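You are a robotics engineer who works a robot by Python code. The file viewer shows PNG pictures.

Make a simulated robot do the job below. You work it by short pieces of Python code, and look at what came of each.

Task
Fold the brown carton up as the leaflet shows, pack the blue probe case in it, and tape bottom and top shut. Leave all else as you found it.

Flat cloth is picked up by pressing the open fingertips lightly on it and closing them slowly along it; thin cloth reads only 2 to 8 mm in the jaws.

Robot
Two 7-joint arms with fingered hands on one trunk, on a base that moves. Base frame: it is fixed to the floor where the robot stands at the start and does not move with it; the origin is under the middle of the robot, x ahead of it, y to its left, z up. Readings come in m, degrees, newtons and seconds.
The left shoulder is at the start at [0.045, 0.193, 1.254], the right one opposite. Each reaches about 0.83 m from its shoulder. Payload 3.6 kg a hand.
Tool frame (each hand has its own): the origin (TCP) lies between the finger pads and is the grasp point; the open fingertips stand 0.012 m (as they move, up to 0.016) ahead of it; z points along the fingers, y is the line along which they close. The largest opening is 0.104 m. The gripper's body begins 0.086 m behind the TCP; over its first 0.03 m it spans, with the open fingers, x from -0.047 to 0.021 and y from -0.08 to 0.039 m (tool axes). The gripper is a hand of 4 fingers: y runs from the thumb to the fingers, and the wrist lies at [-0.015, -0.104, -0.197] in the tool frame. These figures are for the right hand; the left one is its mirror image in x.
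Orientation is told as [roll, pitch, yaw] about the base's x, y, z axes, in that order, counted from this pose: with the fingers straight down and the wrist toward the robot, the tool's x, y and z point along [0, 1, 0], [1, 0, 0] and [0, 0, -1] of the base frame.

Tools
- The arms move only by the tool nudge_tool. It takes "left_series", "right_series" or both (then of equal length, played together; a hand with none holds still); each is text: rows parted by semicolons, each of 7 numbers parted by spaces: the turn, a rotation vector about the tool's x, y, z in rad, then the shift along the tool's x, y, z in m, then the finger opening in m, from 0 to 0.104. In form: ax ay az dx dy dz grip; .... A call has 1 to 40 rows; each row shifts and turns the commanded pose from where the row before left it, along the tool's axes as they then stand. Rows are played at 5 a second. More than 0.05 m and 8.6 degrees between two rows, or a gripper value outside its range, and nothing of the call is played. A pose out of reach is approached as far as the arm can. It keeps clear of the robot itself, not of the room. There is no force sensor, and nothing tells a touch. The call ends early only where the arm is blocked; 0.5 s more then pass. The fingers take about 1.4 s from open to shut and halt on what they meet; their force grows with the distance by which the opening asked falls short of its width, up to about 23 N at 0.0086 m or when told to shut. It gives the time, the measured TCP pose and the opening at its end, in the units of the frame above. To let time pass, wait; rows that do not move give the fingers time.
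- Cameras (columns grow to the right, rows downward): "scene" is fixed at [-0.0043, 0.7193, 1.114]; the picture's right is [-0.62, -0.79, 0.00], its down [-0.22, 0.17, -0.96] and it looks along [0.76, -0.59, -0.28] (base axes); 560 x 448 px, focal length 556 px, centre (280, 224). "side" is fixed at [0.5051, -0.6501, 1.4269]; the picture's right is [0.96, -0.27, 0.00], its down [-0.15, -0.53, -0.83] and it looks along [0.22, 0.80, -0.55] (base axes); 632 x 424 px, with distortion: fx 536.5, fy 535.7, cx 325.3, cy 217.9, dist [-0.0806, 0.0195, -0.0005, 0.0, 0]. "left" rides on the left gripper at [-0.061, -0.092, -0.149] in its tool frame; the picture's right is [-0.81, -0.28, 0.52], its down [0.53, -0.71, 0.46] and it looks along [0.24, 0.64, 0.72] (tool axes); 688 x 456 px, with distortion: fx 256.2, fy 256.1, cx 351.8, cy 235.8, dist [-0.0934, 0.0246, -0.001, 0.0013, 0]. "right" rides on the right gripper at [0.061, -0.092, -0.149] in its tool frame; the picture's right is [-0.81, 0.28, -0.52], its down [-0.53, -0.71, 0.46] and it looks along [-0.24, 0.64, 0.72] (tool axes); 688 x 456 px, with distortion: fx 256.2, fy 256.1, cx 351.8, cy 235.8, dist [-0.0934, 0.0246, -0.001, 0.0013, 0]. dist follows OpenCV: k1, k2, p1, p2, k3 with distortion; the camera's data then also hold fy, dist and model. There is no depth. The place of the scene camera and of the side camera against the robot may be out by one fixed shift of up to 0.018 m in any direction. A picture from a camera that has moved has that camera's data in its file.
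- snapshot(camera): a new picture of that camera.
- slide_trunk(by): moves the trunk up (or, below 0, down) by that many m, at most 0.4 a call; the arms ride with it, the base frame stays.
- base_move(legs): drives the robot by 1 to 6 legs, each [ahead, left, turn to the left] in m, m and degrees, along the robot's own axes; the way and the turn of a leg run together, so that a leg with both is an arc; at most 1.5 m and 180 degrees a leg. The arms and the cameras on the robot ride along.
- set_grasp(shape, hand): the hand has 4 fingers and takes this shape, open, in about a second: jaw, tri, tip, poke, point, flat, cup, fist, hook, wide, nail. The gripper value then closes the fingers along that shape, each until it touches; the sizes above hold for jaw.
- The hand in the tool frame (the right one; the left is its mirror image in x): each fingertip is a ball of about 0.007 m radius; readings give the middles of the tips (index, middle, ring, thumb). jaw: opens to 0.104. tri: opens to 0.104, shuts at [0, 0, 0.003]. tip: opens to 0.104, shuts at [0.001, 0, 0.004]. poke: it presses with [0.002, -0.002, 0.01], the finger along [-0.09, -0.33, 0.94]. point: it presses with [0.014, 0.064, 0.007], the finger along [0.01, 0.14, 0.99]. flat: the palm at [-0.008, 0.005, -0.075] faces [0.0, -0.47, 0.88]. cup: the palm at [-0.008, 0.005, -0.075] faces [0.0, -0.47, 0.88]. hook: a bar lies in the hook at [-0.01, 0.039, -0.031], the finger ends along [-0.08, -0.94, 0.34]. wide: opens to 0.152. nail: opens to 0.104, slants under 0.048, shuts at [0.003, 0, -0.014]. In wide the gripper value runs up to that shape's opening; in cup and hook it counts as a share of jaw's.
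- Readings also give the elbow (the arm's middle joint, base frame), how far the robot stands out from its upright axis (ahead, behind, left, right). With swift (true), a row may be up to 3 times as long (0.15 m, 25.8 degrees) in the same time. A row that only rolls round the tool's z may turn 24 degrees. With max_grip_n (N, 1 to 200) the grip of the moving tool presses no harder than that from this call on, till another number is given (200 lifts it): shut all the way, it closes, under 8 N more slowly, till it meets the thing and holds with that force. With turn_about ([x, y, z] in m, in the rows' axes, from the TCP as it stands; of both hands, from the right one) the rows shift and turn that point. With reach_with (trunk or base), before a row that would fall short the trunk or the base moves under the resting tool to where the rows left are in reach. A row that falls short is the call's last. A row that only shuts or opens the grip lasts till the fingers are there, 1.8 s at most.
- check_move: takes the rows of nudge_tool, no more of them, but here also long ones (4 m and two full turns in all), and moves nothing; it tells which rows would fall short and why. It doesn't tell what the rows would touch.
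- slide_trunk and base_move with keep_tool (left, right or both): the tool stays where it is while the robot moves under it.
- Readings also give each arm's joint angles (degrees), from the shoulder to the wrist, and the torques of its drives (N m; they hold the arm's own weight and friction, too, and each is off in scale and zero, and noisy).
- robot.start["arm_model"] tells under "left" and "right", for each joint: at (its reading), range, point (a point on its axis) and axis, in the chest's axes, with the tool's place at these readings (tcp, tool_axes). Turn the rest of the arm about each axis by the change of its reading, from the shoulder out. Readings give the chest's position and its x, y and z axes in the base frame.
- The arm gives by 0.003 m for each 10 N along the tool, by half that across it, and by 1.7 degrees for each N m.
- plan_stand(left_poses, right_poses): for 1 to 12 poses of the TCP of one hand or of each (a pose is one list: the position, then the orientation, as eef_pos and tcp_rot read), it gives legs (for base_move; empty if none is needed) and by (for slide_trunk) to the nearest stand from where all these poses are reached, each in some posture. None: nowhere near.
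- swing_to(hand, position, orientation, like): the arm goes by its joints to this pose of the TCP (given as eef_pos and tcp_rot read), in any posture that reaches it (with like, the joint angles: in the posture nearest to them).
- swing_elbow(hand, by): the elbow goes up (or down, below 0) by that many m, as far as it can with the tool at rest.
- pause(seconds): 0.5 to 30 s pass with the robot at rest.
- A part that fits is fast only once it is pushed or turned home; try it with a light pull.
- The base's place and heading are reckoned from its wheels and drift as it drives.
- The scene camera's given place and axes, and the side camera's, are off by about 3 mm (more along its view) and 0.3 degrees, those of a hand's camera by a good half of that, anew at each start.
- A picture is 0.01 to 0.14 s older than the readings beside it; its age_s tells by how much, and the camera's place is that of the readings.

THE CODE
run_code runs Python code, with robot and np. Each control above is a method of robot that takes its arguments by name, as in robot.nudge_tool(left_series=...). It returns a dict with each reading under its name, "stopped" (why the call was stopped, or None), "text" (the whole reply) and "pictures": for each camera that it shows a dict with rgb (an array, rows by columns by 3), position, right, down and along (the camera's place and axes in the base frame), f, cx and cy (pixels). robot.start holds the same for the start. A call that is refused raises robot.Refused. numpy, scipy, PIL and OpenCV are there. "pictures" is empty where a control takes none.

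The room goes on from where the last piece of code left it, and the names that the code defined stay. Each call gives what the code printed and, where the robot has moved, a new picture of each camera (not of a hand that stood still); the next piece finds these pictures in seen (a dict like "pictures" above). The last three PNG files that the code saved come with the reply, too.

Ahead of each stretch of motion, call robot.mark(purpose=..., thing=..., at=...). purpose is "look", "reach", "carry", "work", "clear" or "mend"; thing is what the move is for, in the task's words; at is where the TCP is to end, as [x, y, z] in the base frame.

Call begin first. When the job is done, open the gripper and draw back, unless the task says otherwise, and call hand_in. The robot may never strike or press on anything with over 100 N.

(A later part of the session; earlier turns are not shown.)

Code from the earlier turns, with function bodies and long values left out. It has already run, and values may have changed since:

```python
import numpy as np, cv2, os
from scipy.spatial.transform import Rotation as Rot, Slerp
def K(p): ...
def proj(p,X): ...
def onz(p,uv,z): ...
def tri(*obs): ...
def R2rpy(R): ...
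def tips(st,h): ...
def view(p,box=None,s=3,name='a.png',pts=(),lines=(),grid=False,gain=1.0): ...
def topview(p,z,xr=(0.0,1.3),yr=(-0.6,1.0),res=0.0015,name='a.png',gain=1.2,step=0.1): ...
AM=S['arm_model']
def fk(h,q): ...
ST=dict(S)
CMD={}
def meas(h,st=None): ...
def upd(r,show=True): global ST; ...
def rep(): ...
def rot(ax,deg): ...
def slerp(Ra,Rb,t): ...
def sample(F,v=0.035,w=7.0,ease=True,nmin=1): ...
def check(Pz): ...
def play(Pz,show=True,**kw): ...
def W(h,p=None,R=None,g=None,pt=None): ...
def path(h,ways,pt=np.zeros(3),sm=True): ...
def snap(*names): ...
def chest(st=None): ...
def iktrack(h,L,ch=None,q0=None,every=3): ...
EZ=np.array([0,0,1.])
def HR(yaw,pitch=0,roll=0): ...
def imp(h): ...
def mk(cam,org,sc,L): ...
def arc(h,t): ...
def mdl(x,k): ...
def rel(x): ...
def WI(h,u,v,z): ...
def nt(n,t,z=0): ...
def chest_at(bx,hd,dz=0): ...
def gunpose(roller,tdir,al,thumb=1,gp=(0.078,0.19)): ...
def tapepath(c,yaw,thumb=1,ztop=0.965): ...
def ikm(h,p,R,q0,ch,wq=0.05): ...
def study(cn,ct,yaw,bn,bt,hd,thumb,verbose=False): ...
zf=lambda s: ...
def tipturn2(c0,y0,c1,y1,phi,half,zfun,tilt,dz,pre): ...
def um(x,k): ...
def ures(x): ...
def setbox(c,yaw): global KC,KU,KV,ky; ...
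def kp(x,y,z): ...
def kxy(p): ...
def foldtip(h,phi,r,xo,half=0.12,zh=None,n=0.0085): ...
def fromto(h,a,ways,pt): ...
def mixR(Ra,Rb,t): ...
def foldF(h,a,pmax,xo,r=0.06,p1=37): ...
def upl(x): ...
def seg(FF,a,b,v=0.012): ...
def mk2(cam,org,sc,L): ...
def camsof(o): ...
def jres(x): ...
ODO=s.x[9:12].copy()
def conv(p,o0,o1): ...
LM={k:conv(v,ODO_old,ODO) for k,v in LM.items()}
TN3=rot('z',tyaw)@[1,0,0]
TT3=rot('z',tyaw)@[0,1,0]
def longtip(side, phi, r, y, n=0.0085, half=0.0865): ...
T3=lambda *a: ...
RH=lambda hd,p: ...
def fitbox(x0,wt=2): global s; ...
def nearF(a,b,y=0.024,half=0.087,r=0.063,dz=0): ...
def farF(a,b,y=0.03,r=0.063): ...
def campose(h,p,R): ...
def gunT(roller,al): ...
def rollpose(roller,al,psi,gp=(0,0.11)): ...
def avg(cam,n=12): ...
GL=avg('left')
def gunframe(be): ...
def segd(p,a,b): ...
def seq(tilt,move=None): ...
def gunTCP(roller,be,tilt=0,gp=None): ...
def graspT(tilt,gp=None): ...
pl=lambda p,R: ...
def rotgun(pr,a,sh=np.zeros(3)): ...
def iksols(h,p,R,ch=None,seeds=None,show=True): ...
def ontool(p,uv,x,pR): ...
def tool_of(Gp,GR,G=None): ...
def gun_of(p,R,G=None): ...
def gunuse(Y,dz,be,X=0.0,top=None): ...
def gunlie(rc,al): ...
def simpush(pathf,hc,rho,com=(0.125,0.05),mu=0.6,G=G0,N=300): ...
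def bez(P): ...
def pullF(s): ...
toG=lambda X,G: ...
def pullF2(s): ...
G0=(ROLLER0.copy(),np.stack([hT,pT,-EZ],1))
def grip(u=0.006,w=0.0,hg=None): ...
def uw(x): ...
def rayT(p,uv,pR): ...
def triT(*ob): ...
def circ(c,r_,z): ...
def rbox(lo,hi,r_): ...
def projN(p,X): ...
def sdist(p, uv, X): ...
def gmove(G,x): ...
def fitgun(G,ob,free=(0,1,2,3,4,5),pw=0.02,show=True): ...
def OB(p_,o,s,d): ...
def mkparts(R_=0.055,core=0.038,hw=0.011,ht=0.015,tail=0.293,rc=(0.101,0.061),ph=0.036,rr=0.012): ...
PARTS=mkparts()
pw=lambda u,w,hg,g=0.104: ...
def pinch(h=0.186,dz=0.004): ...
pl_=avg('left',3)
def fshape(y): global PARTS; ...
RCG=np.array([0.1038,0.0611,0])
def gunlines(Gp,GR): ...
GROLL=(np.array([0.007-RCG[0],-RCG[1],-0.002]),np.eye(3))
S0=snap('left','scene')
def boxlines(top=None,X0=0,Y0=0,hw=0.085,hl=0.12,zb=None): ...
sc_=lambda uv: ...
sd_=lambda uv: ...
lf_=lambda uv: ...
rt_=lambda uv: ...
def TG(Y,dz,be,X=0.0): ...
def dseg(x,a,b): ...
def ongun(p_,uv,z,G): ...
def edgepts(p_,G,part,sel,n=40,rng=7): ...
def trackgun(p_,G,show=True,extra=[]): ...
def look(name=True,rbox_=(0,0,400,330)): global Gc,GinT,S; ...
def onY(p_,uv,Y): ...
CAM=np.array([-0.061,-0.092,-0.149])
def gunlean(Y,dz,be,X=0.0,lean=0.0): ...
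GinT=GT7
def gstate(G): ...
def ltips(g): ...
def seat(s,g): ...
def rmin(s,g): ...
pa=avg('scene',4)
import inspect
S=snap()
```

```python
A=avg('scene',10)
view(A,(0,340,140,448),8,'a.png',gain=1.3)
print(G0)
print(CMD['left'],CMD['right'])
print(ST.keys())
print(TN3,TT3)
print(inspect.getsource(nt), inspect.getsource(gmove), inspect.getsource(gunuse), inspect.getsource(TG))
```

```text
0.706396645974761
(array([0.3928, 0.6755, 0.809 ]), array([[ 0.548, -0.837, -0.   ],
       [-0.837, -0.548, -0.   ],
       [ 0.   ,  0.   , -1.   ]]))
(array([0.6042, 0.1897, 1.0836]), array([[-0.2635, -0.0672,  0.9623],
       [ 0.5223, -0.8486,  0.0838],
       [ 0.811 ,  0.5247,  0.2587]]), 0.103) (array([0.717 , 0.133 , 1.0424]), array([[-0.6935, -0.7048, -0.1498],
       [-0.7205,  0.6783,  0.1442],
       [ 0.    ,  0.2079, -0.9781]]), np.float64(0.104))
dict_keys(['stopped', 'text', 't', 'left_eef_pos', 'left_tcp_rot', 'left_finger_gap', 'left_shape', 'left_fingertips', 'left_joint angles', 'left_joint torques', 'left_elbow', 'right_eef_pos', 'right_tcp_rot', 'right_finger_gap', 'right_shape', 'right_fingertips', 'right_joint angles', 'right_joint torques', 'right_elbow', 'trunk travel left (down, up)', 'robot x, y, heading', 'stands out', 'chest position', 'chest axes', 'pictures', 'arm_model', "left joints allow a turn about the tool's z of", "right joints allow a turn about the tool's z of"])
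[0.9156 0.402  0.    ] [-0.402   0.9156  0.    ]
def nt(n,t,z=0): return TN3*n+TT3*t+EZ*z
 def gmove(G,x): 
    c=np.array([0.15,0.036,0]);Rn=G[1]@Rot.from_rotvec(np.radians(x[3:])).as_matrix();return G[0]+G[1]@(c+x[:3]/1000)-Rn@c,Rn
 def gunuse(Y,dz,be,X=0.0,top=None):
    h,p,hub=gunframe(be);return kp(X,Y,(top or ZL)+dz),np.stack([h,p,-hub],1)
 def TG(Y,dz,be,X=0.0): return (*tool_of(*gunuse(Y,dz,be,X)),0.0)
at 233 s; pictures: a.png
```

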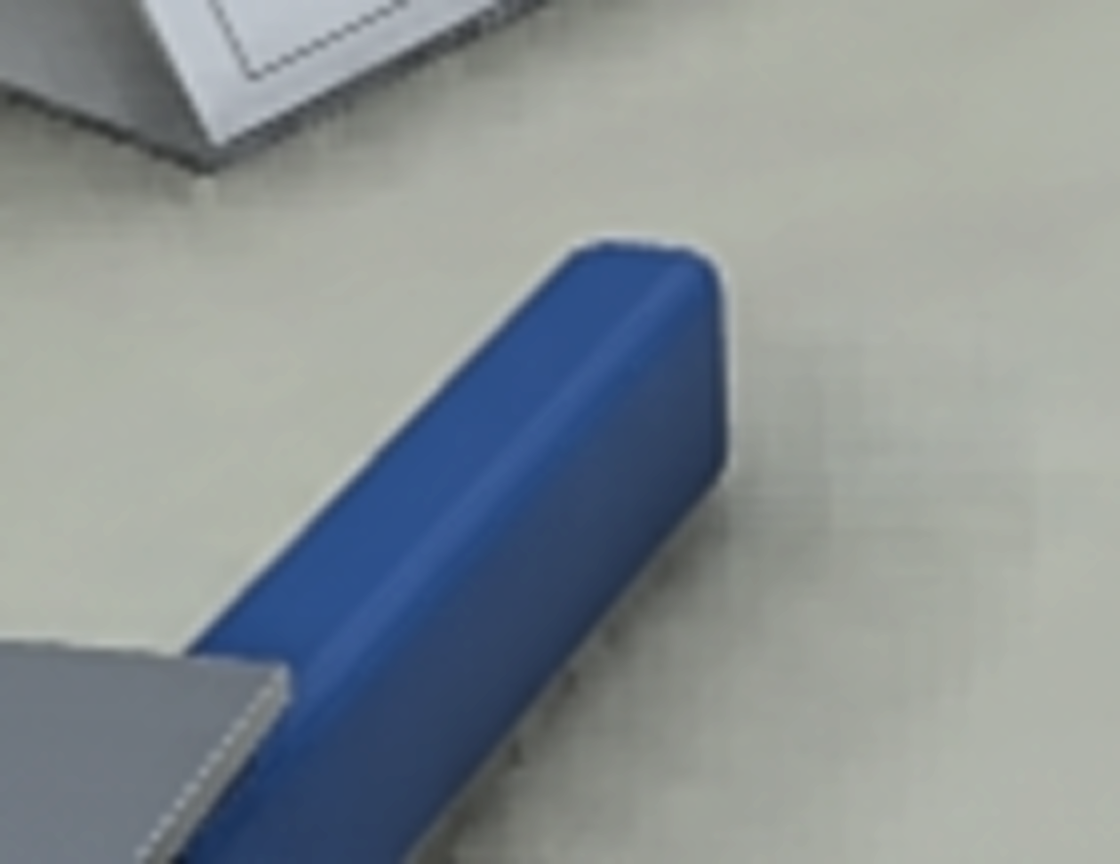

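```python
h=np.array([0.8,-0.6,0]);Gf=(np.array([0.27,0.70,0.805]),np.stack([h,np.cross(EZ,h),EZ],1))
ob=OB(A,(0,340),8,{'handle':[(195,648),(400,440),(570,258),(640,243),(726,350),(726,440),(600,625),(420,845)],(0.18,0.0215,0.0295):(285,663)})
Gf=fitgun(Gf,ob,free=(0,1,2,5),pw=0.005)
Gf=fitgun(Gf,ob,free=(0,1,2,5),pw=0.005)
print(Gf)
def ginfo(G):
    Gp,GR=G
    for n,v in dict(roller=(0,0,0),roll=(*RCG[:2],0),tail=(0.293,0.036,0),com=(0.118,0.048,0.008)).items():
        X=Gp+GR@np.array(v);print(n,np.round(X,3),'n,t',round(X@TN3,3),round(X@TT3,3))
    print('handle heading',np.degrees(np.arctan2(GR[1,0],GR[0,0])))
ginfo(Gf)
view(A,(0,300,200,448),6,'a.png',gain=1.3,lines=gunlines(*Gf))
```

```text
dx [ -5.9  29.2 -18.9   0.    0.   -6.8] res [ 1.8  0.4 -0.1 -0.7 -0.4  0.1  1.7  0.9 -0.   0.7]
dx [ 0.1  0.  -0.   0.   0.  -0. ] res [ 1.8  0.4 -0.1 -0.7 -0.4  0.1  1.7  0.9 -0.   0.7]
(array([0.2912, 0.7433, 0.7861]), array([[ 0.7229,  0.6909,  0.    ],
       [-0.6909,  0.7229,  0.    ],
       [ 0.    ,  0.    ,  1.    ]]))
roller [0.291 0.743 0.786] n,t 0.565 0.563
roll [0.408 0.716 0.786] n,t 0.662 0.491
tail [0.528 0.567 0.786] n,t 0.711 0.307
com [0.41  0.696 0.794] n,t 0.655 0.473
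handle heading -43.701460709381486
at 233 s; pictures: a.png
```

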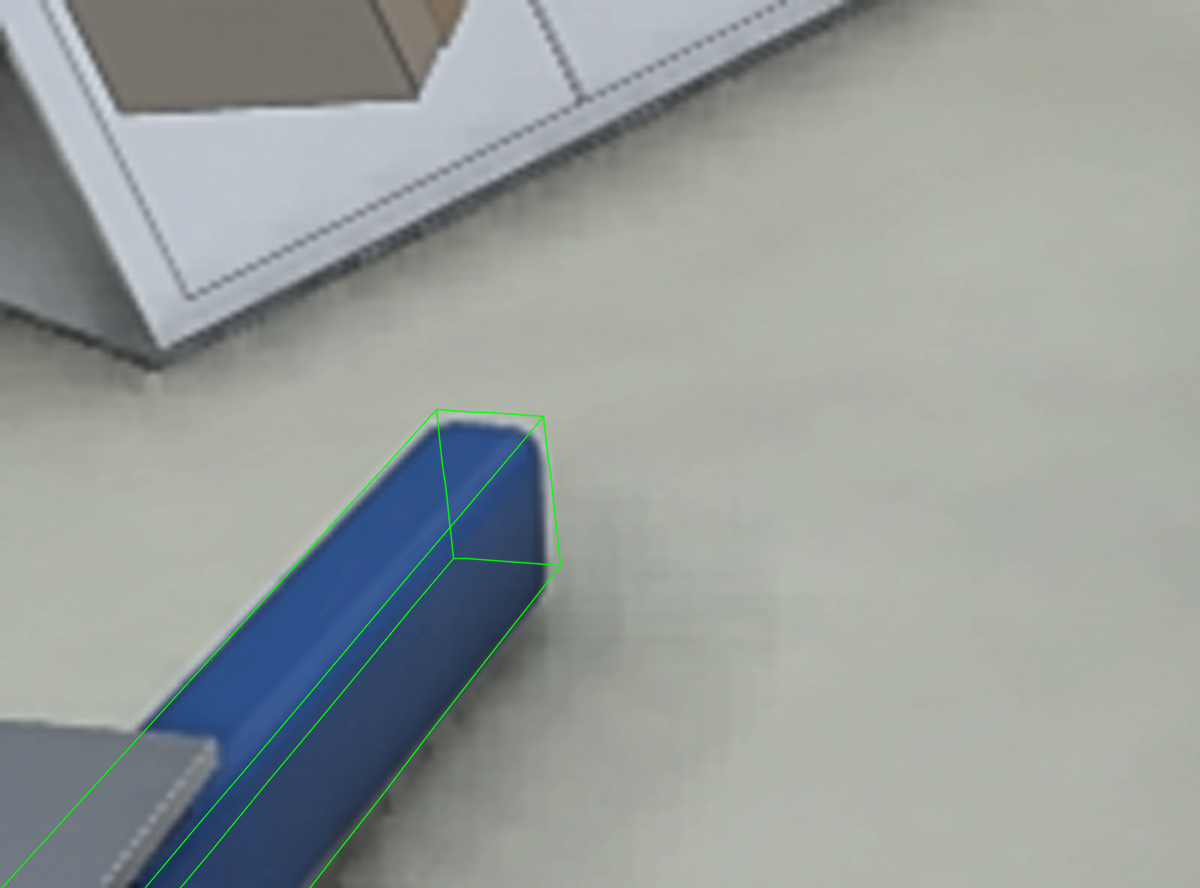

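```python
h=np.array([0.75,-0.66,0]);h/=np.linalg.norm(h);Gf=(np.array([0.27,0.72,0.8055]),np.stack([h,np.cross(EZ,h),EZ],1))
Gf=fitgun(Gf,ob,free=(0,1,5),pw=0.005)
Gf=fitgun(Gf,ob,free=(0,1,5),pw=0.005)
ginfo(Gf)
view(A,(0,300,200,448),6,'a.png',gain=1.3,lines=gunlines(*Gf))
print(PARTS['handle'].min(0),PARTS['handle'].max(0))
print(ST['stands out'], ST['robot x, y, heading'])
```

```text
dx [-25.2   8.6   0.    0.    0.   -1.4] res [ 1.3 -0.6 -1.5 -2.9 -1.6 -0.2  0.9 -0.4 -0.3  1.4]
dx [-0. -0.  0.  0.  0.  0.] res [ 1.3 -0.6 -1.5 -2.9 -1.6 -0.2  0.9 -0.4 -0.3  1.4]
roller [0.259 0.746 0.806] n,t 0.537 0.579
roll [0.376 0.721 0.806] n,t 0.634 0.509
tail [0.498 0.574 0.806] n,t 0.687 0.325
com [0.378 0.702 0.814] n,t 0.628 0.49
handle heading -42.719013479809874
[ 0.163  0.026 -0.015] [0.2941 0.046  0.015 ]
[0.642, 0.26, 0.498, 0.369] [0.2537, -0.1575, 34.8]
at 233 s; pictures: a.png
```

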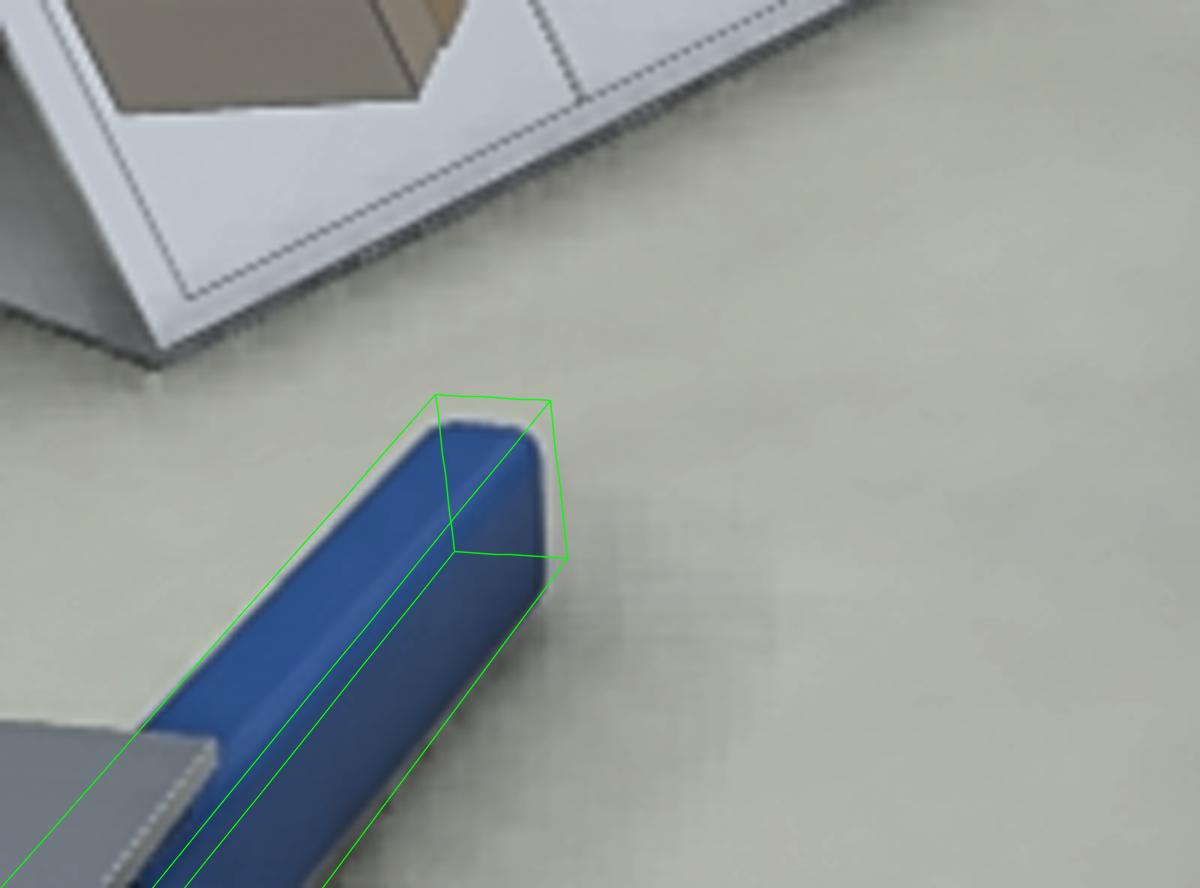

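```python
import os
print(sorted(os.listdir('.'))[:60])
cands=[]
for k,v in list(globals().items()):
    if isinstance(v,dict):
        if 'rgb' in v: cands.append((k,None,v))
        else:
            for kk,vv in v.items():
                if isinstance(vv,dict) and 'rgb' in vv: cands.append((k,kk,vv))
for k,kk,v in cands:
    if v['rgb'].shape[1]==688: print(k,kk,np.round(v['position'],2),np.round(v['along'],2))
```

```text
['.link', '.mark', '.new', '.shown', 'a.png', 'b.png', 'c.png', 'cur_left.png', 'cur_scene.png', 'cur_side.png', 'now.json', 'pics', 'printed.txt']
seen right [0.76 0.01 1.17] [-0.39  0.72 -0.58]
seen left [0.48 0.22 0.95] [ 0.59 -0.36  0.72]
S left [0.48 0.22 0.95] [ 0.59 -0.36  0.72]
S right [0.76 0.01 1.17] [-0.39  0.72 -0.58]
P right [ 0.39 -0.09  1.09] [ 0.64 -0.24 -0.72]
P left [0.27 0.15 1.08] [ 0.64  0.24 -0.72]
Q right [ 0.39 -0.09  1.09] [ 0.65 -0.24 -0.72]
Q left [0.26 0.15 1.08] [ 0.64  0.25 -0.72]
Z left [0.39 0.43 0.92] [ 0.63 -0.63 -0.46]
Z right [ 0.44 -0.2   0.93] [ 0.54  0.71 -0.46]
Z1 right [0.57 0.02 1.09] [ 0.68 -0.13 -0.72]
Z1 left [0.4  0.24 1.08] [ 0.59  0.35 -0.72]
RAW1 right [0.57 0.02 1.09] [ 0.68 -0.13 -0.72]
RAW1 left [0.4  0.24 1.08] [ 0.59  0.35 -0.72]
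pics left [0.39 0.43 0.92] [ 0.63 -0.63 -0.46]
pics right [ 0.44 -0.2   0.93] [ 0.54  0.71 -0.46]
RAW right [ 0.65 -0.22  1.23] [ 0.16  0.63 -0.76]
RAW left [0.35 0.11 1.23] [ 0.62  0.08 -0.78]
GL None [0.31 0.44 1.06] [ 0.34  0.6  -0.72]
pl_ None [0.39 0.49 1.02] [-0.28  0.63 -0.72]
S0 left [0.4  0.5  0.96] [-0.33  0.6  -0.73]
pr None [ 0.76 -0.1   1.04] [-0.54  0.67 -0.51]
at 233 s; pictures: none, as the robot has not moved
```

```python
view(GL,None,2,'a.png',gain=1.3)
view(pl_,None,2,'b.png',gain=1.3)
view(S0['left'],None,2,'c.png',gain=1.3)
```

```text
at 233 s; pictures: a.png, b.png, c.png
```

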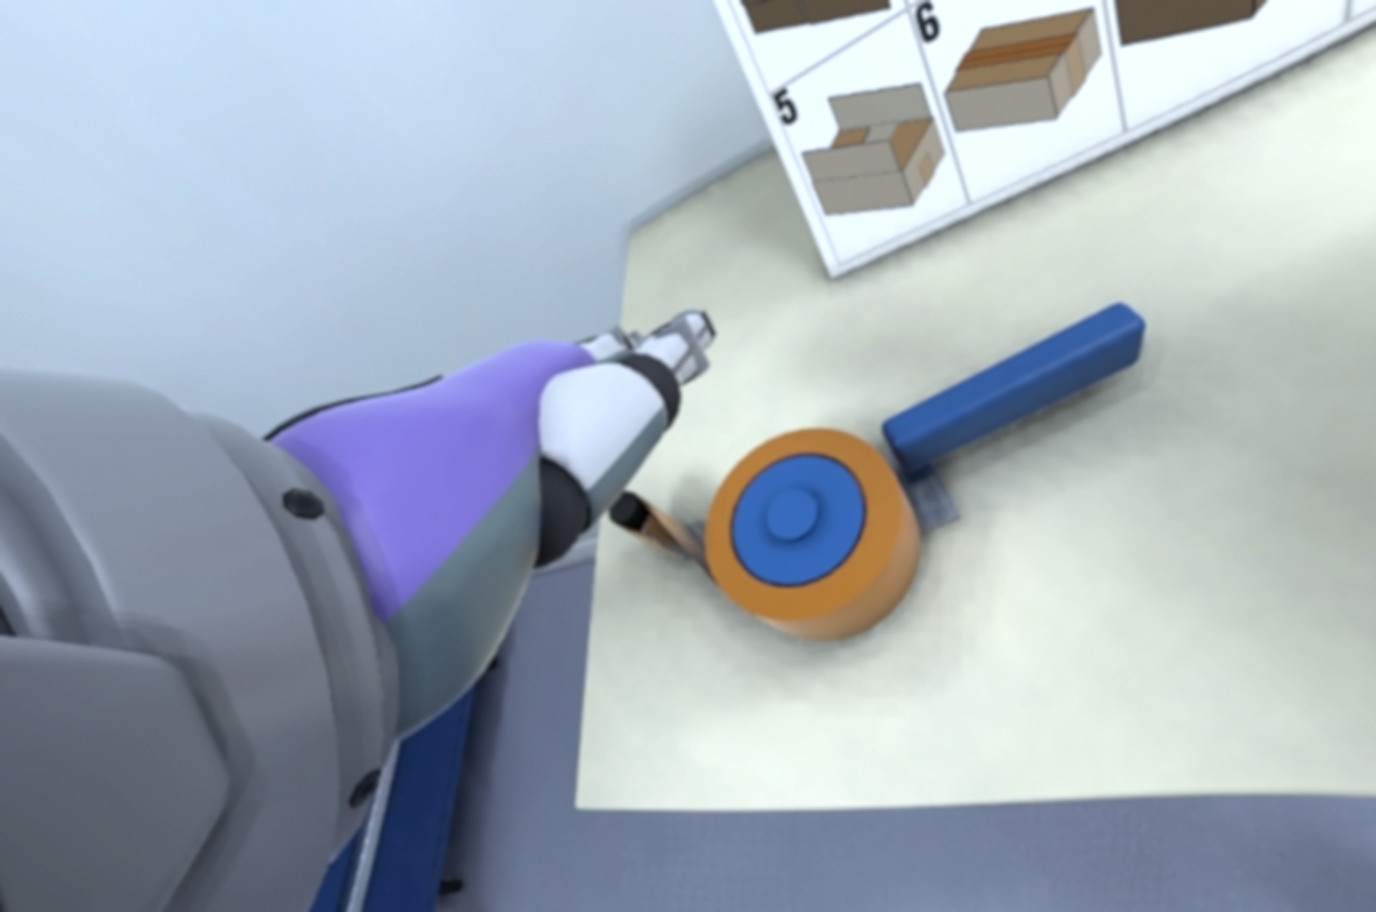

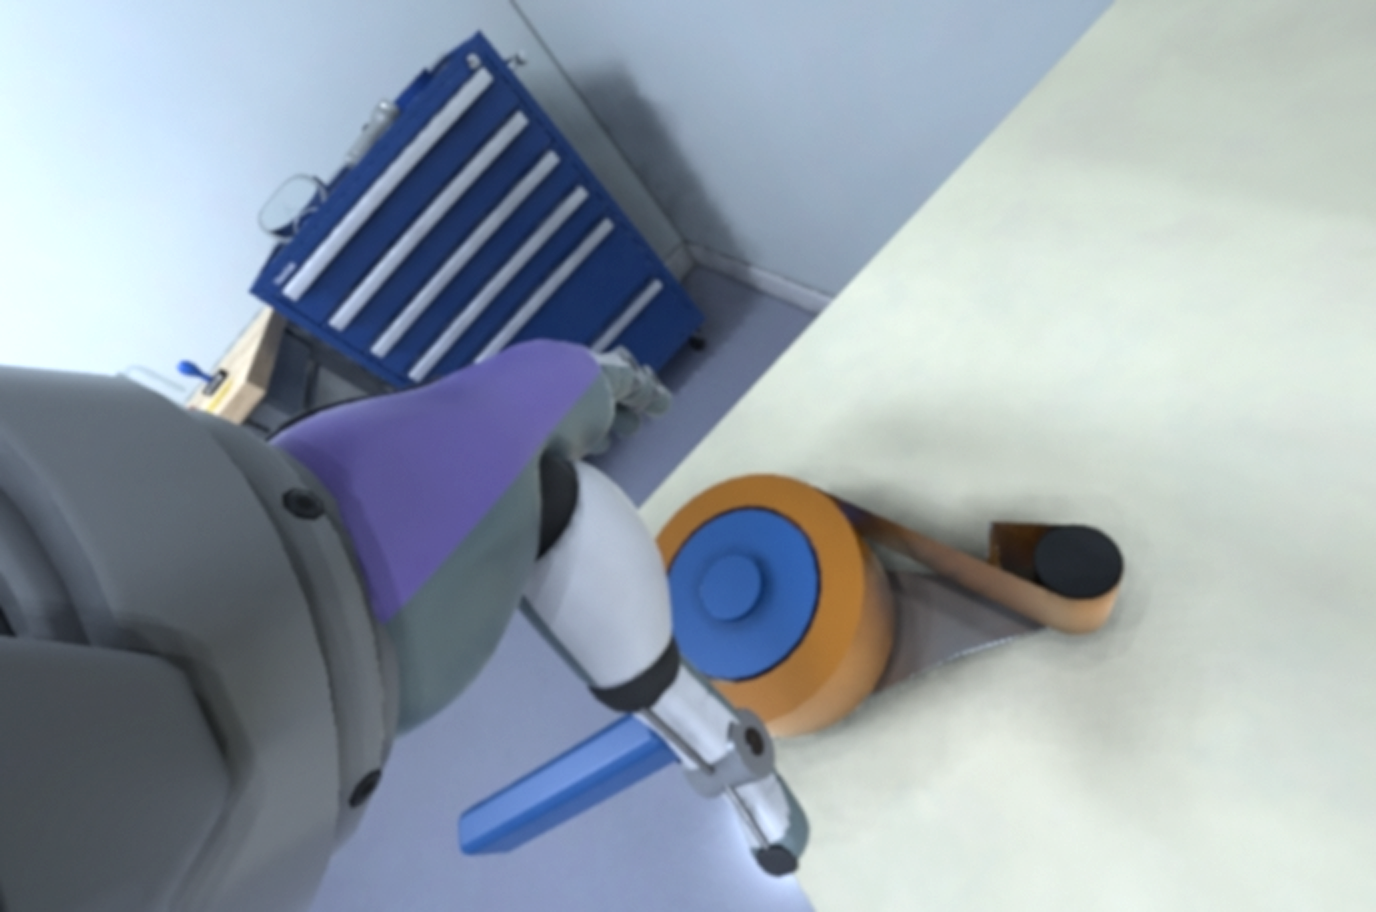

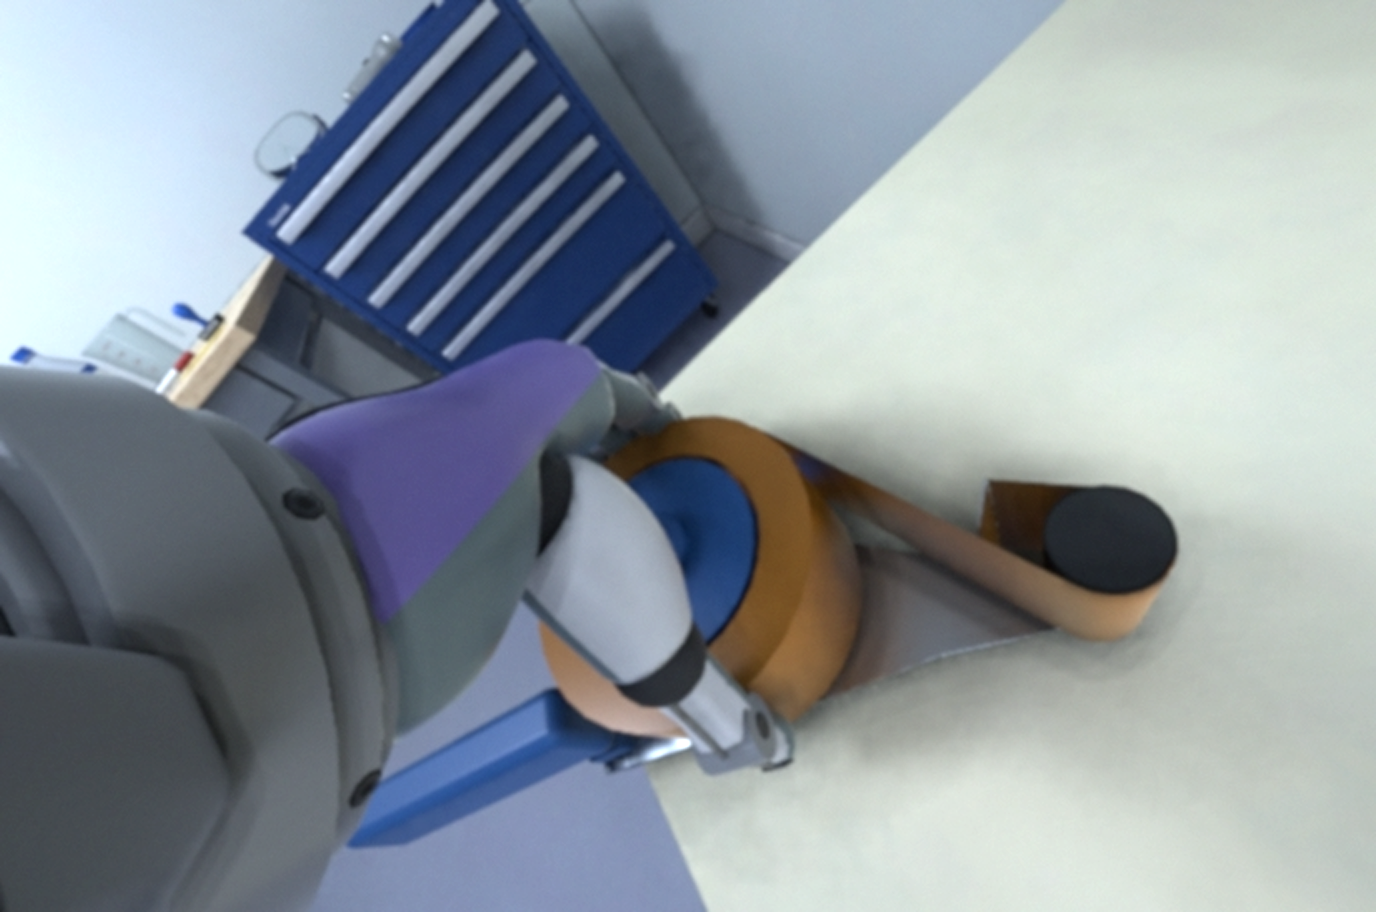

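```python
print(ODO)
# tilted fit
Gt=fitgun(Gf,ob,free=(0,1,4,5),pw=0.005);ginfo(Gt)
```

```text
[-0.0042 -0.0029  0.0212]
dx [2.3 1.8 0.  0.  2.3 0.6] res [ 1.  -0.1 -0.3  0.2  0.1 -0.6  0.7  0.  -0.2 -0.2]
roller [0.261 0.745 0.812] n,t 0.538 0.577
roll [0.379 0.72  0.807] n,t 0.636 0.507
tail [0.502 0.575 0.8  ] n,t 0.691 0.325
com [0.381 0.701 0.815] n,t 0.63 0.489
handle heading -42.155832203612974
at 233 s; pictures: none, as the robot has not moved
```

```python
Gf=Gt
def chs(d,turn=0):
    c,C=chest();b=np.array([*ST['robot x, y, heading'][:2],0]);M=rot('z',turn)
    return b+M@(c-b)+np.array([d[0],d[1],0]),M@C
# plate-side grasp: tool x=-h, y=+p, z=-z
RgP=np.diag([-1.,1,-1])
def grasp(Rg,pg): return (-Rg@np.array(pg),Rg)   # gun point pg sits at the TCP
GPL=grasp(RgP,(RCG[0],RCG[1],0.0))
pP,RP=tool_of(*Gf,G=GPL);print(pP,R2rpy(RP) if 'R2rpy' in globals() else RP)
for d in (0.18,0.22,0.26):
    ch=chs(TT3*d);print(d)
    iksols('left',pP,RP,ch); iksols('left',pP+EZ*0.1,RP,ch)
print(AM['left']['range'])
```

```text
[0.3787 0.7204 0.8074] [ 2.3408 -0.0115 47.8437]
0.18
  wrist [0.304 0.648 1.005] | [62, 53, -57, 56, 55, -35, 21] [79, 56, -92, 57, -114, 25, -147]
  wrist [0.304 0.648 1.105] | [67, 62, -54, 72, 56, -48, 25] [82, 65, -78, 72, -118, 41, -149]
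0.22
  wrist [0.304 0.648 1.005] | [57, 53, -52, 67, 44, -40, 33] [84, 57, -100, 67, -129, 27, -126]
  wrist [0.304 0.648 1.105] | [63, 62, -52, 81, 49, -52, 34] [82, 66, -81, 81, -125, 44, -138]
0.26
  wrist [0.304 0.648 1.005] | [53, 53, -49, 75, 36, -45, 41] [83, 58, -99, 75, -139, 33, -115]
  wrist [0.304 0.648 1.105] | [61, 62, -51, 89, 44, -56, 42] [83, 66, -82, 89, -132, 48, -128]
[[-66.0, 170.0], [-23.0, 147.0], [-147.0, 147.0], [2.0, 144.0], [-164.0, 164.0], [-115.0, 115.0], [-172.0, 172.0]]
at 233 s; pictures: none, as the robot has not moved
```

```python
DB=0.20
pre=pP+EZ*0.14-TT3*DB
Rpre=HR(47.8)
q1,e,_=ikm('left',pre,Rpre,np.array([62,58,-54,76,50,-48,30.]),chest());print(q1,e)
q0=np.array(ST['left_joint angles'],float)
c,C=chest()
rt=tips(ST,'right');print(np.round(rt,3)); print(np.round(tips(ST,'left'),3))
pl0,Rl0=meas('left');TL=(np.array(tips(ST,'left'))-pl0)@Rl0;print(np.round(TL,3))
for s in np.linspace(0,1,11):
    q=q0+(q1-q0)*s;a,b,pts=fk('left',q);p=C@a+c;R=C@b
    T=p+TL@R.T
    print(round(s,1),np.round(p,3),'cam',np.round(p+R@CAM,3),'minz',T[:,2].min().round(3),'n',(T@TN3).max().round(3),'dR',np.linalg.norm(T[:,None]-np.array(rt)[None],axis=2).min().round(3))
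```

```text
[ 66.6839  64.9542 -49.9165  79.5496  57.3139 -53.6742  27.714 ] 0.009604845976177437
[[0.645 0.187 1.086]
 [0.652 0.21  1.083]
 [0.674 0.221 1.085]
 [0.656 0.136 1.1  ]]
[[0.605 0.138 1.11 ]
 [0.601 0.145 1.125]
 [0.593 0.154 1.137]
 [0.611 0.24  1.054]]
[[-0.005  0.058  0.003]
 [ 0.011  0.06   0.003]
 [ 0.028  0.059 -0.   ]
 [ 0.    -0.059  0.002]]
0.0 [0.605 0.189 1.085] cam [0.484 0.223 0.949] minz 1.055 n 0.656 dR 0.052
0.1 [0.628 0.234 1.061] cam [0.48  0.247 0.95 ] minz 1.027 n 0.684 dR 0.008
0.2 [0.641 0.283 1.037] cam [0.474 0.27  0.956] minz 1.0 n 0.705 dR 0.028
0.3 [0.643 0.332 1.014] cam [0.469 0.29  0.965] minz 0.977 n 0.741 dR 0.083
0.4 [0.635 0.379 0.994] cam [0.463 0.31  0.978] minz 0.957 n 0.767 dR 0.143
0.5 [0.618 0.422 0.976] cam [0.459 0.328 0.994] minz 0.942 n 0.78 dR 0.2
0.6 [0.594 0.459 0.963] cam [0.456 0.347 1.012] minz 0.932 n 0.781 dR 0.254
0.7 [0.565 0.49  0.953] cam [0.453 0.366 1.032] minz 0.928 n 0.771 dR 0.304
0.8 [0.531 0.514 0.947] cam [0.45  0.386 1.053] minz 0.929 n 0.751 dR 0.348
0.9 [0.495 0.529 0.945] cam [0.447 0.406 1.075] minz 0.935 n 0.724 dR 0.38
1.0 [0.459 0.537 0.947] cam [0.443 0.428 1.096] minz 0.944 n 0.692 dR 0.392
at 233 s; pictures: none, as the robot has not moved
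```

```python
Rs=[C@fk('left',q0+(q1-q0)*s)[1] for s in np.linspace(0,1,21)]
pL0,RL0,gL0=CMD['left']
def fL(s):
    i=min(int(s*20),19);R=slerp(Rs[i],Rs[i+1],s*20-i)
    R=Rot.from_rotvec(Rot.from_matrix(RL0@Rs[0].T).as_rotvec()*(1-s)+Rot.from_matrix(Rpre@Rs[-1].T).as_rotvec()*s).as_matrix()@R
    p=pL0+(pre-pL0)*s+np.array([-0.025,-0.005,0.03])*np.sin(np.pi*s)
    return (p,R,gL0+(0.14-gL0)*s)
Pz=sample({'left':fL},v=0.04,w=8)
for p,R,g in Pz['left'][:8]:
    T=p+TL@R.T;print(np.round(p,3),np.linalg.norm(T[:,None]-np.array(rt)[None],axis=2).min().round(3))
iktrack('left',Pz['left']);r=check(Pz)
```

```text
[0.598 0.199 1.082] 0.057
[0.585 0.219 1.08 ] 0.058
[0.572 0.238 1.077] 0.061
[0.56  0.257 1.074] 0.071
[0.548 0.276 1.07 ] 0.083
[0.537 0.295 1.066] 0.096
[0.527 0.314 1.061] 0.114
[0.518 0.334 1.055] 0.134
left 0 [ 41.  54. -50. 103.  23.  47. -36.] err 0.0 elbow [0.12 0.27 1.07] wrist [0.4  0.27 1.  ]
left 3 [ 30.  69. -39. 116.  43.  29. -37.] err 0.0 elbow [0.06 0.28 1.13] wrist [0.34 0.29 1.05]
left 6 [ 13.  77. -18. 123.  82.  13. -55.] err 0.0 elbow [0.03 0.28 1.17] wrist [0.31 0.3  1.1 ]
left 9 [  30.   87.  -34.  122.  153.   15. -101.] err 0.0 elbow [0.03 0.3  1.23] wrist [0.3  0.32 1.13]
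left 11 [ 139.   83. -147.  117.  164.   19.  -95.] err 12.6 elbow [0.06 0.31 1.26] wrist [0.31 0.34 1.13]
left 12 [ 137.   80. -147.  112.  164.   20.  -88.] err 26.6 elbow [0.07 0.32 1.26] wrist [0.32 0.36 1.12]
left 13 [ 134.   78. -147.  106.  164.   18.  -80.] err 40.1 elbow [0.08 0.32 1.27] wrist [0.32 0.38 1.11]
left 14 [ 132.   74. -147.  100.  164.   15.  -71.] err 52.8 elbow [0.1  0.33 1.27] wrist [0.32 0.41 1.1 ]
left 15 [ 129.   70. -147.   91.  164.    9.  -62.] err 63.9 elbow [0.12 0.33 1.27] wrist [0.32 0.44 1.1 ]
left 16 [ 126.   65. -147.   80.  164.    1.  -52.] err 72.2 elbow [0.15 0.33 1.27] wrist [0.33 0.47 1.1 ]
left 18 [ 127.   63. -138.   80.   77.  -28.   44.] err 0.0 elbow [0.16 0.34 1.28] wrist [0.38 0.47 1.14]
19 rows; check: left hand would fall short: row 12, 13, 14, 15, 16, 17, 18, 19 (row 12: joint 3, 5 at its end (1 is at the shoulder); short by 0.018 m and 6.0 degrees; another posture of the arm reaches the last pose; with reach_with the robot looks for a place from which the rows are in reach)
left fingertips at the last pose, as now bent (base frame): [[0.502, 0.576, 0.945], [0.491, 0.588, 0.944], [0.478, 0.599, 0.948], [0.419, 0.493, 0.946]]
at 233 s; pictures: scene, side
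```

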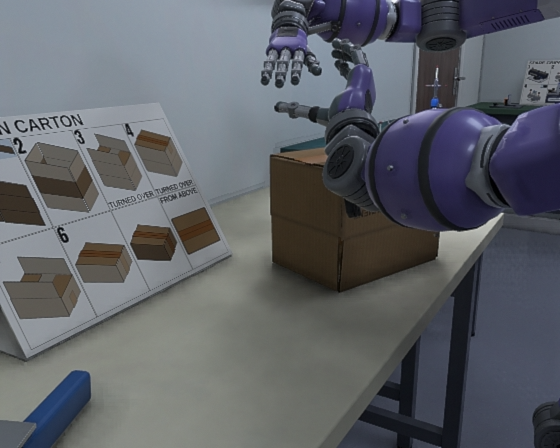

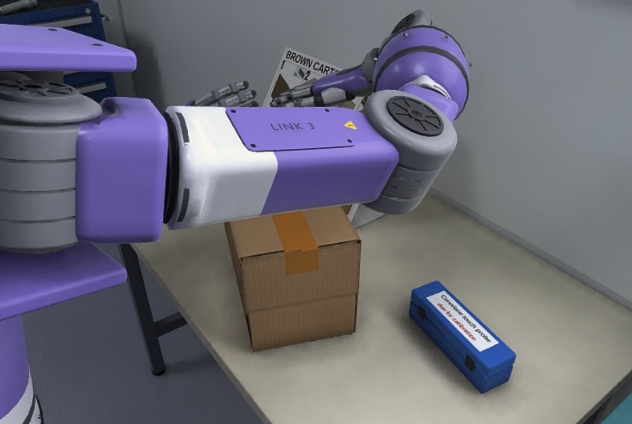

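```python
def hv(a): return np.array([np.cos(np.radians(a)),np.sin(np.radians(a)),0])
def gunhang(rc,hubhd,be=4.3):
    hub=hv(hubhd);z=-hub;p0=np.cross(z,EZ);b=np.radians(be)
    h=EZ*np.cos(b)-p0*np.sin(b);p=np.cross(z,h);GR=np.stack([h,p,z],1)
    return np.array(rc)-GR@np.array([RCG[0],RCG[1],0]),GR
GPL=grasp(RgP,(RCG[0]+0.007,RCG[1],0.0))
# right hand on the tail: tool z=-h, y=+p
RgT=np.array([[0,0,1.],[0,1,0],[-1,0,0]]);print(np.linalg.det(RgT))
GTAIL=grasp(RgT,(0.258,0.036,0.0))
HA=np.array([0.52,0.33,0.915]);HB=np.array([0.53,0.17,0.915])
GA=gunhang(HA,-50);GB=gunhang(HB,30+180)
print('com under tail',(GA[1]@np.array([0.118-0.258,0.048-0.036,0.008])).round(4))
sR=[[60,55,-60,80,a,b,c] for a,b,c in((-60,70,110),(60,-60,0),(0,-60,0),(0,-60,90),(0,-60,-90),(90,-60,120),(-90,60,0),(-90,60,120),(0,60,0))]
for nm,G in(('A',GA),('B',GB)):
    p,R=tool_of(*G,G=GTAIL);print(nm,'R',p,R2rpy(R));iksols('right',p,R,seeds=sR)
p,R=tool_of(*GA,G=GPL);print('L A',p,R2rpy(R));iksols('left',p,R)
p,R=tool_of(*GB,G=GROLL);print('L B',p,R2rpy(R));iksols('left',p,R)
print(ST['right_joint angles'])
```

```text
1.0
com under tail [ 0.0121  0.0206 -0.1387]
A R [0.492  0.3065 1.0669] [ 0.  -4.3 40. ]
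  wrist [0.411 0.219 1.256] | [101, -19, -82, 75, 38, -95, 83]
B R [0.5117 0.2017 1.0669] [  0.   -4.3 -60. ]
  wrist [0.439 0.297 1.256] | 
L A [0.5196 0.3297 0.922 ] [-90.   -4.3  40. ]
  wrist [0.314 0.415 0.899] | [28, 34, -5, 62, 138, -62, -24] [57, 57, -82, 62, 31, 59, 119] [60, 57, -86, 62, -146, -60, -62] [30, 41, -17, 62, -27, 58, 150]
L B [0.532  0.1705 0.908 ] [ 90.   -4.3 -60. ]
  wrist [0.309 0.163 0.915] | [7, 46, -36, 111, 29, 20, -88] [-4, 28, -15, 111, 140, -22, 152] [-5, 19, -6, 111, -61, 30, -13] [17, 53, -51, 111, -126, -27, 72]
[93.7, 23.5, -66.5, 61.2, -65.6, 78.9, 110.6]
at 233 s; pictures: none, as the robot has not moved
```

```python
for HA,HB,fa,fb in [((0.53,0.20),(0.53,0.12),-50,30),((0.54,0.16),(0.54,0.12),-45,20),((0.55,0.14),(0.55,0.10),-35,25)]:
    HA=np.array([*HA,0.915]);HB=np.array([*HB,0.915])
    GA=gunhang(HA,fa,-4.9);GB=gunhang(HB,fb+180,-4.9);print('---',HA@TN3,HB@TN3)
    for nm,G in(('A',GA),('B',GB)):
        p,R=tool_of(*G,G=GTAIL);print(nm,'R',p,R2rpy(R));iksols('right',p,R,seeds=sR+[[100,0,-80,80,40,-90,80],[100,0,-80,80,-40,-90,-80]])
    p,R=tool_of(*GA,G=GPL);print('L A');iksols('left',p,R)
    p,R=tool_of(*GB,G=GROLL);print('L B');iksols('left',p,R)
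```

```text
--- 0.565689112521704 0.533529330208546
A R [0.5209 0.1924 1.0708] [ 0.   4.9 40. ]
  wrist [0.464 0.125 1.276] | [110, 1, -87, 102, 59, -95, 93]
B R [0.5241 0.1303 1.0708] [  0.    4.9 -60. ]
  wrist [0.468 0.198 1.276] | [142, -18, -122, 80, 130, -92, 172] [131, -12, -109, 81, -64, 104, -1]
L A
  wrist [0.323 0.284 0.916] | [9, 32, -7, 95, 127, -39, -7] [45, 62, -74, 95, 42, 35, 103] [39, 61, -66, 95, -145, -33, -73] [14, 45, -24, 95, -24, 30, 153]
L B
  wrist [0.31  0.112 0.932] | [-1, 37, -31, 119, 13, 6, -88] [-5, 31, -23, 119, 129, -9, 152] [11, 48, -48, 119, 74, 17, -142] [-8, 24, -17, 119, -72, 16, -11] [2, 40, -35, 119, -137, -8, 63] [49, 56, -96, 119, -87, -44, 32]
--- 0.5587656299828383 0.5426857388262594
A R [0.5316 0.1516 1.0708] [ 0.   4.9 45. ]
  wrist [0.481 0.08  1.276] | [114, 10, -90, 113, 63, -90, 93]
B R [0.536  0.1311 1.0708] [ -0.    4.9 -70. ]
  wrist [0.492 0.208 1.276] | [129, -12, -110, 76, -62, 105, 5] [146, -21, -131, 76, 141, -90, 172] [121, -10, -101, 76, 110, -113, -171]
L A
  wrist [0.327 0.226 0.916] | [4, 27, -8, 103, 120, -29, -5] [31, 58, -60, 103, 52, 26, 85] [22, 54, -47, 103, -144, -21, -83] [8, 39, -21, 103, -30, 20, 153]
L B
  wrist [0.322 0.15  0.932] | [14, 49, -45, 115, 22, 13, -87] [3, 38, -27, 115, 136, -16, 152] [-2, 30, -18, 115, -66, 25, -11] [22, 54, -56, 115, -132, -17, 70]
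--- 0.5598820930222622 0.5438022018656833
A R [0.5432 0.1303 1.0708] [ 0.   4.9 55. ]
  wrist [0.506 0.051 1.276] | [118, 17, -94, 118, 65, -80, 85]
B R [0.545  0.1107 1.0708] [ -0.    4.9 -65. ]
  wrist [0.495 0.183 1.276] | [146, -16, -128, 84, 135, -88, 172] [119, -5, -97, 84, 105, -115, -172] [132, -8, -111, 84, -62, 102, 2]
L A
  wrist [0.329 0.168 0.916] | [-1, 20, -10, 109, 111, -17, -3] [8, 41, -32, 109, 53, 12, 69] [5, 38, -28, 109, -145, -9, -96] [1, 29, -18, 109, -39, 9, 153]
L B
  wrist [0.33  0.111 0.932] | [6, 39, -38, 117, 13, 6, -87] [2, 33, -30, 117, 131, -8, 152] [17, 47, -53, 117, 71, 15, -138] [-2, 27, -23, 117, -72, 15, -8] [9, 42, -42, 117, -136, -8, 65] [53, 53, -98, 117, -88, -40, 34]
at 233 s; pictures: none, as the robot has not moved
```

```python
RgT=np.array([[0,0,-1.],[0,-1,0],[-1,0,0]]);print(np.linalg.det(RgT))
GTAIL=grasp(RgT,(0.258,0.036,0.0))
qR=ST['right_joint angles']
for HA,HB,fa,fb in [((0.52,0.16),(0.52,0.20),-60,30),((0.53,0.15),(0.50,0.25),-60,40),((0.53,0.18),(0.52,0.22),-70,40),((0.53,0.18),(0.50,0.28),-60,50)]:
    HA=np.array([*HA,0.915]);HB=np.array([*HB,0.915])
    GA=gunhang(HA,fa,-4.9);GB=gunhang(HB,fb+180,-4.9);print('---',HA@TN3,HB@TN3)
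    for nm,G in(('A',GA),('B',GB)):
        p,R=tool_of(*G,G=GTAIL);print(nm,'R',p,R2rpy(R));iksols('right',p,R,seeds=[qR])
    p,R=tool_of(*GA,G=GPL);print('L A');iksols('left',p,R,seeds=[[30,45,-40,80,120,-50,0],[45,60,-70,90,40,50,100]])
    p,R=tool_of(*GB,G=GROLL);print('L B');iksols('left',p,R,seeds=[[30,55,-50,100,20,30,-60],[30,45,-40,80,-60,30,0]])
```

```text
1.0
--- 0.5404528127474115 0.5565327039039906
A R [0.5097 0.1541 1.0708] [   0.    -4.9 -150. ]
  wrist [0.607 0.227 1.258] | [113, -8, -96, 55, -44, 103, 70]
B R [0.5141 0.2103 1.0708] [  0.   -4.9 120. ]
  wrist [0.587 0.113 1.258] | [135, 8, -121, 96, -45, 23, 154]
L A
  wrist [0.331 0.278 0.916] | [12, 38, -16, 95, 134, -43, -11] [51, 61, -81, 95, 31, 37, 111]
L B
  wrist [0.3   0.192 0.932] | [4, 49, -29, 113, 16, 14, -78] [-4, 32, -10, 113, -55, 22, -17]
--- 0.5455892485759802 0.5583197506142875
A R [0.5197 0.1441 1.0708] [   0.    -4.9 -150. ]
  wrist [0.617 0.217 1.258] | [113, -5, -97, 58, -44, 102, 70]
B R [0.4924 0.2591 1.0708] [  0.   -4.9 130. ]
  wrist [0.581 0.176 1.258] | [103, 2, -81, 78, -82, 58, 156]
L A
  wrist [0.341 0.268 0.916] | [13, 37, -17, 96, 133, -41, -11] [51, 60, -81, 96, 32, 35, 110]
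L B
  wrist [0.284 0.204 0.932] | [-3, 43, -17, 112, 15, 12, -78] [-7, 28, -3, 112, -56, 19, -16]
--- 0.5576491669434145 0.56457264948228
A R [0.5189 0.176  1.0708] [   0.    -4.9 -160. ]
  wrist [0.627 0.231 1.258] | [110, -9, -92, 49, -47, 101, 76]
B R [0.5124 0.2291 1.0708] [  0.   -4.9 130. ]
  wrist [0.601 0.146 1.258] | [103, 9, -81, 85, -81, 59, 156]
L A
  wrist [0.365 0.329 0.916] | [25, 39, -23, 82, 136, -56, -12] [62, 57, -89, 82, 18, 48, 128]
L B
  wrist [0.304 0.174 0.932] | [-2, 37, -19, 114, 10, 7, -79] [-5, 27, -9, 114, -60, 13, -15]
--- 0.5576491669434145 0.5703796689817218
A R [0.5197 0.1741 1.0708] [   0.    -4.9 -150. ]
  wrist [0.617 0.247 1.258] | [113, -14, -99, 42, -43, 107, 64]
B R [0.4909 0.2876 1.0708] [  0.   -4.9 140. ]
  wrist [0.593 0.222 1.258] | [103, -7, -79, 60, -73, 65, 136]
L A
  wrist [0.341 0.298 0.916] | [16, 38, -16, 91, 135, -45, -11] [54, 60, -82, 91, 29, 39, 116]
L B
  wrist [0.296 0.197 0.932] | [-4, 33, -10, 112, 9, 5, -78] [-5, 24, -3, 112, -61, 10, -13]
at 233 s; pictures: none, as the robot has not moved
```

```python
DB=0.22
pre=pP+EZ*0.14-TT3*DB
q1,e,_=ikm('left',pre,Rpre,np.array([62,58,-54,76,50,-48,30.]),chest())
L4=[(pL0+np.array([-0.03,0.05,0.0])*s,RL0,gL0+(0.14-gL0)*s) for s in (0.25,0.65,1.0)]
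qa=iktrack('left',L4)
def sweep(h,qa,qb,TLp,f,n=11,ch=None):
    c,C=ch or chest()
    for s in np.linspace(0,1,n):
        a,b,pts=fk(h,qa+(qb-qa)*s);p=C@a+c;R=C@b;print(round(s,2),np.round(p,3),f(p+TLp@R.T,p,R,pts@C.T+c))
TLw=TL*[1,1.3,1]
sweep('left',qa,q1,TLw,lambda T,p,R,pts:(T[:,2].min().round(3),(T@TN3).max().round(3),np.linalg.norm(T[:,None]-np.array(rt)[None],axis=2).min().round(3)))
```

```text
left 0 [ 42.  52. -50.  99.  20.  52. -36.] err 0.0 elbow [0.13 0.27 1.07] wrist [0.41 0.28 0.99]
left 2 [ 42.  57. -50.  96.  21.  58. -32.] err 0.0 elbow [0.12 0.28 1.09] wrist [0.39 0.32 0.99]
0.0 [0.574 0.24  1.084] (np.float64(1.044), np.float64(0.655), np.float64(0.08))
0.1 [0.598 0.28  1.065] (np.float64(1.02), np.float64(0.679), np.float64(0.047))
0.2 [0.613 0.322 1.045] (np.float64(0.996), np.float64(0.696), np.float64(0.057))
0.3 [0.619 0.363 1.025] (np.float64(0.974), np.float64(0.735), np.float64(0.099))
0.4 [0.615 0.403 1.006] (np.float64(0.956), np.float64(0.765), np.float64(0.152))
0.5 [0.603 0.438 0.988] (np.float64(0.941), np.float64(0.782), np.float64(0.205))
0.6 [0.584 0.468 0.973] (np.float64(0.932), np.float64(0.787), np.float64(0.255))
0.7 [0.559 0.491 0.961] (np.float64(0.927), np.float64(0.781), np.float64(0.301))
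0.8 [0.531 0.507 0.953] (np.float64(0.928), np.float64(0.765), np.float64(0.342))
0.9 [0.5   0.517 0.948] (np.float64(0.934), np.float64(0.74), np.float64(0.368))
1.0 [0.467 0.519 0.947] (np.float64(0.944), np.float64(0.708), np.float64(0.372))
at 233 s; pictures: none, as the robot has not moved
```

```python
robot.mark(purpose='mend',thing='tape gun',at=[float(x) for x in pP+EZ*0.14])
play({'left':L4},show=False)
def swing(h,p,R,like=None,show=True):
    kw={} if like is None else dict(like=[float(x) for x in like])
    r=robot.swing_to(hand=h,position=[float(x) for x in p],orientation=[float(x) for x in R2rpy(R)],**kw)
    CMD[h]=(np.array(p,float),R,CMD[h][2]);upd(r,show);return r
swing('left',pre,Rpre,q1)
def drive(d,turn=0.0,**kw):
    x,y,hd=ST['robot x, y, heading'];l=rot('z',-hd)@np.array([d[0],d[1],0])
    r=robot.base_move(legs=[[float(l[0]),float(l[1]),float(turn)]],**kw);upd(r,False)
    x1,y1,hd1=ST['robot x, y, heading'];M=rot('z',hd1-hd)
    for h in CMD:
        if kw.get('keep_tool') in (h,'both'): continue
        p,R,g=CMD[h];CMD[h]=(M@(p-[x,y,0])+[x1,y1,0],M@R,g)
    print(ST['robot x, y, heading']);rep();return r
BASE_TAPE=list(ST['robot x, y, heading'])
r=drive(TT3*DB)
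```

```text
t 237.2
left [0.4678 0.5193 0.9479] [ 0.2 -0.2 47.7] err mm [0.6 0.4 0.5] deg [ 0.3  0.  -0.1] gap 0.1396 q [65.2, 64.6, -49.1, 83.6, 54.0, -55.5, 32.0]
right [0.7166 0.1338 1.0421] [ -0.1 -11.8 136. ] err mm [-0.4  0.8 -0.3] deg [-0.1 -0.2 -0.1] gap 0.0 q [93.5, 23.3, -66.5, 60.9, -65.6, 78.9, 110.4]
[0.1701, 0.0365, 34.6]
t 240.1
left [0.3842 0.7161 0.9472] [ 0.2 -0.1 47.7] err mm [-1.7  3.9 -0.2] deg [0.2 0.1 0.1] gap 0.1396 q [65.2, 64.6, -49.1, 83.6, 54.0, -55.5, 32.0]
right [0.632  0.3298 1.0426] [ -0.1 -11.8 135.9] err mm [-2.5  4.4  0.2] deg [-0.1 -0.2 -0. ] gap 0.0 q [93.5, 23.4, -66.5, 60.9, -65.6, 78.9, 110.4]
at 240 s; pictures: scene, right, left, side
```

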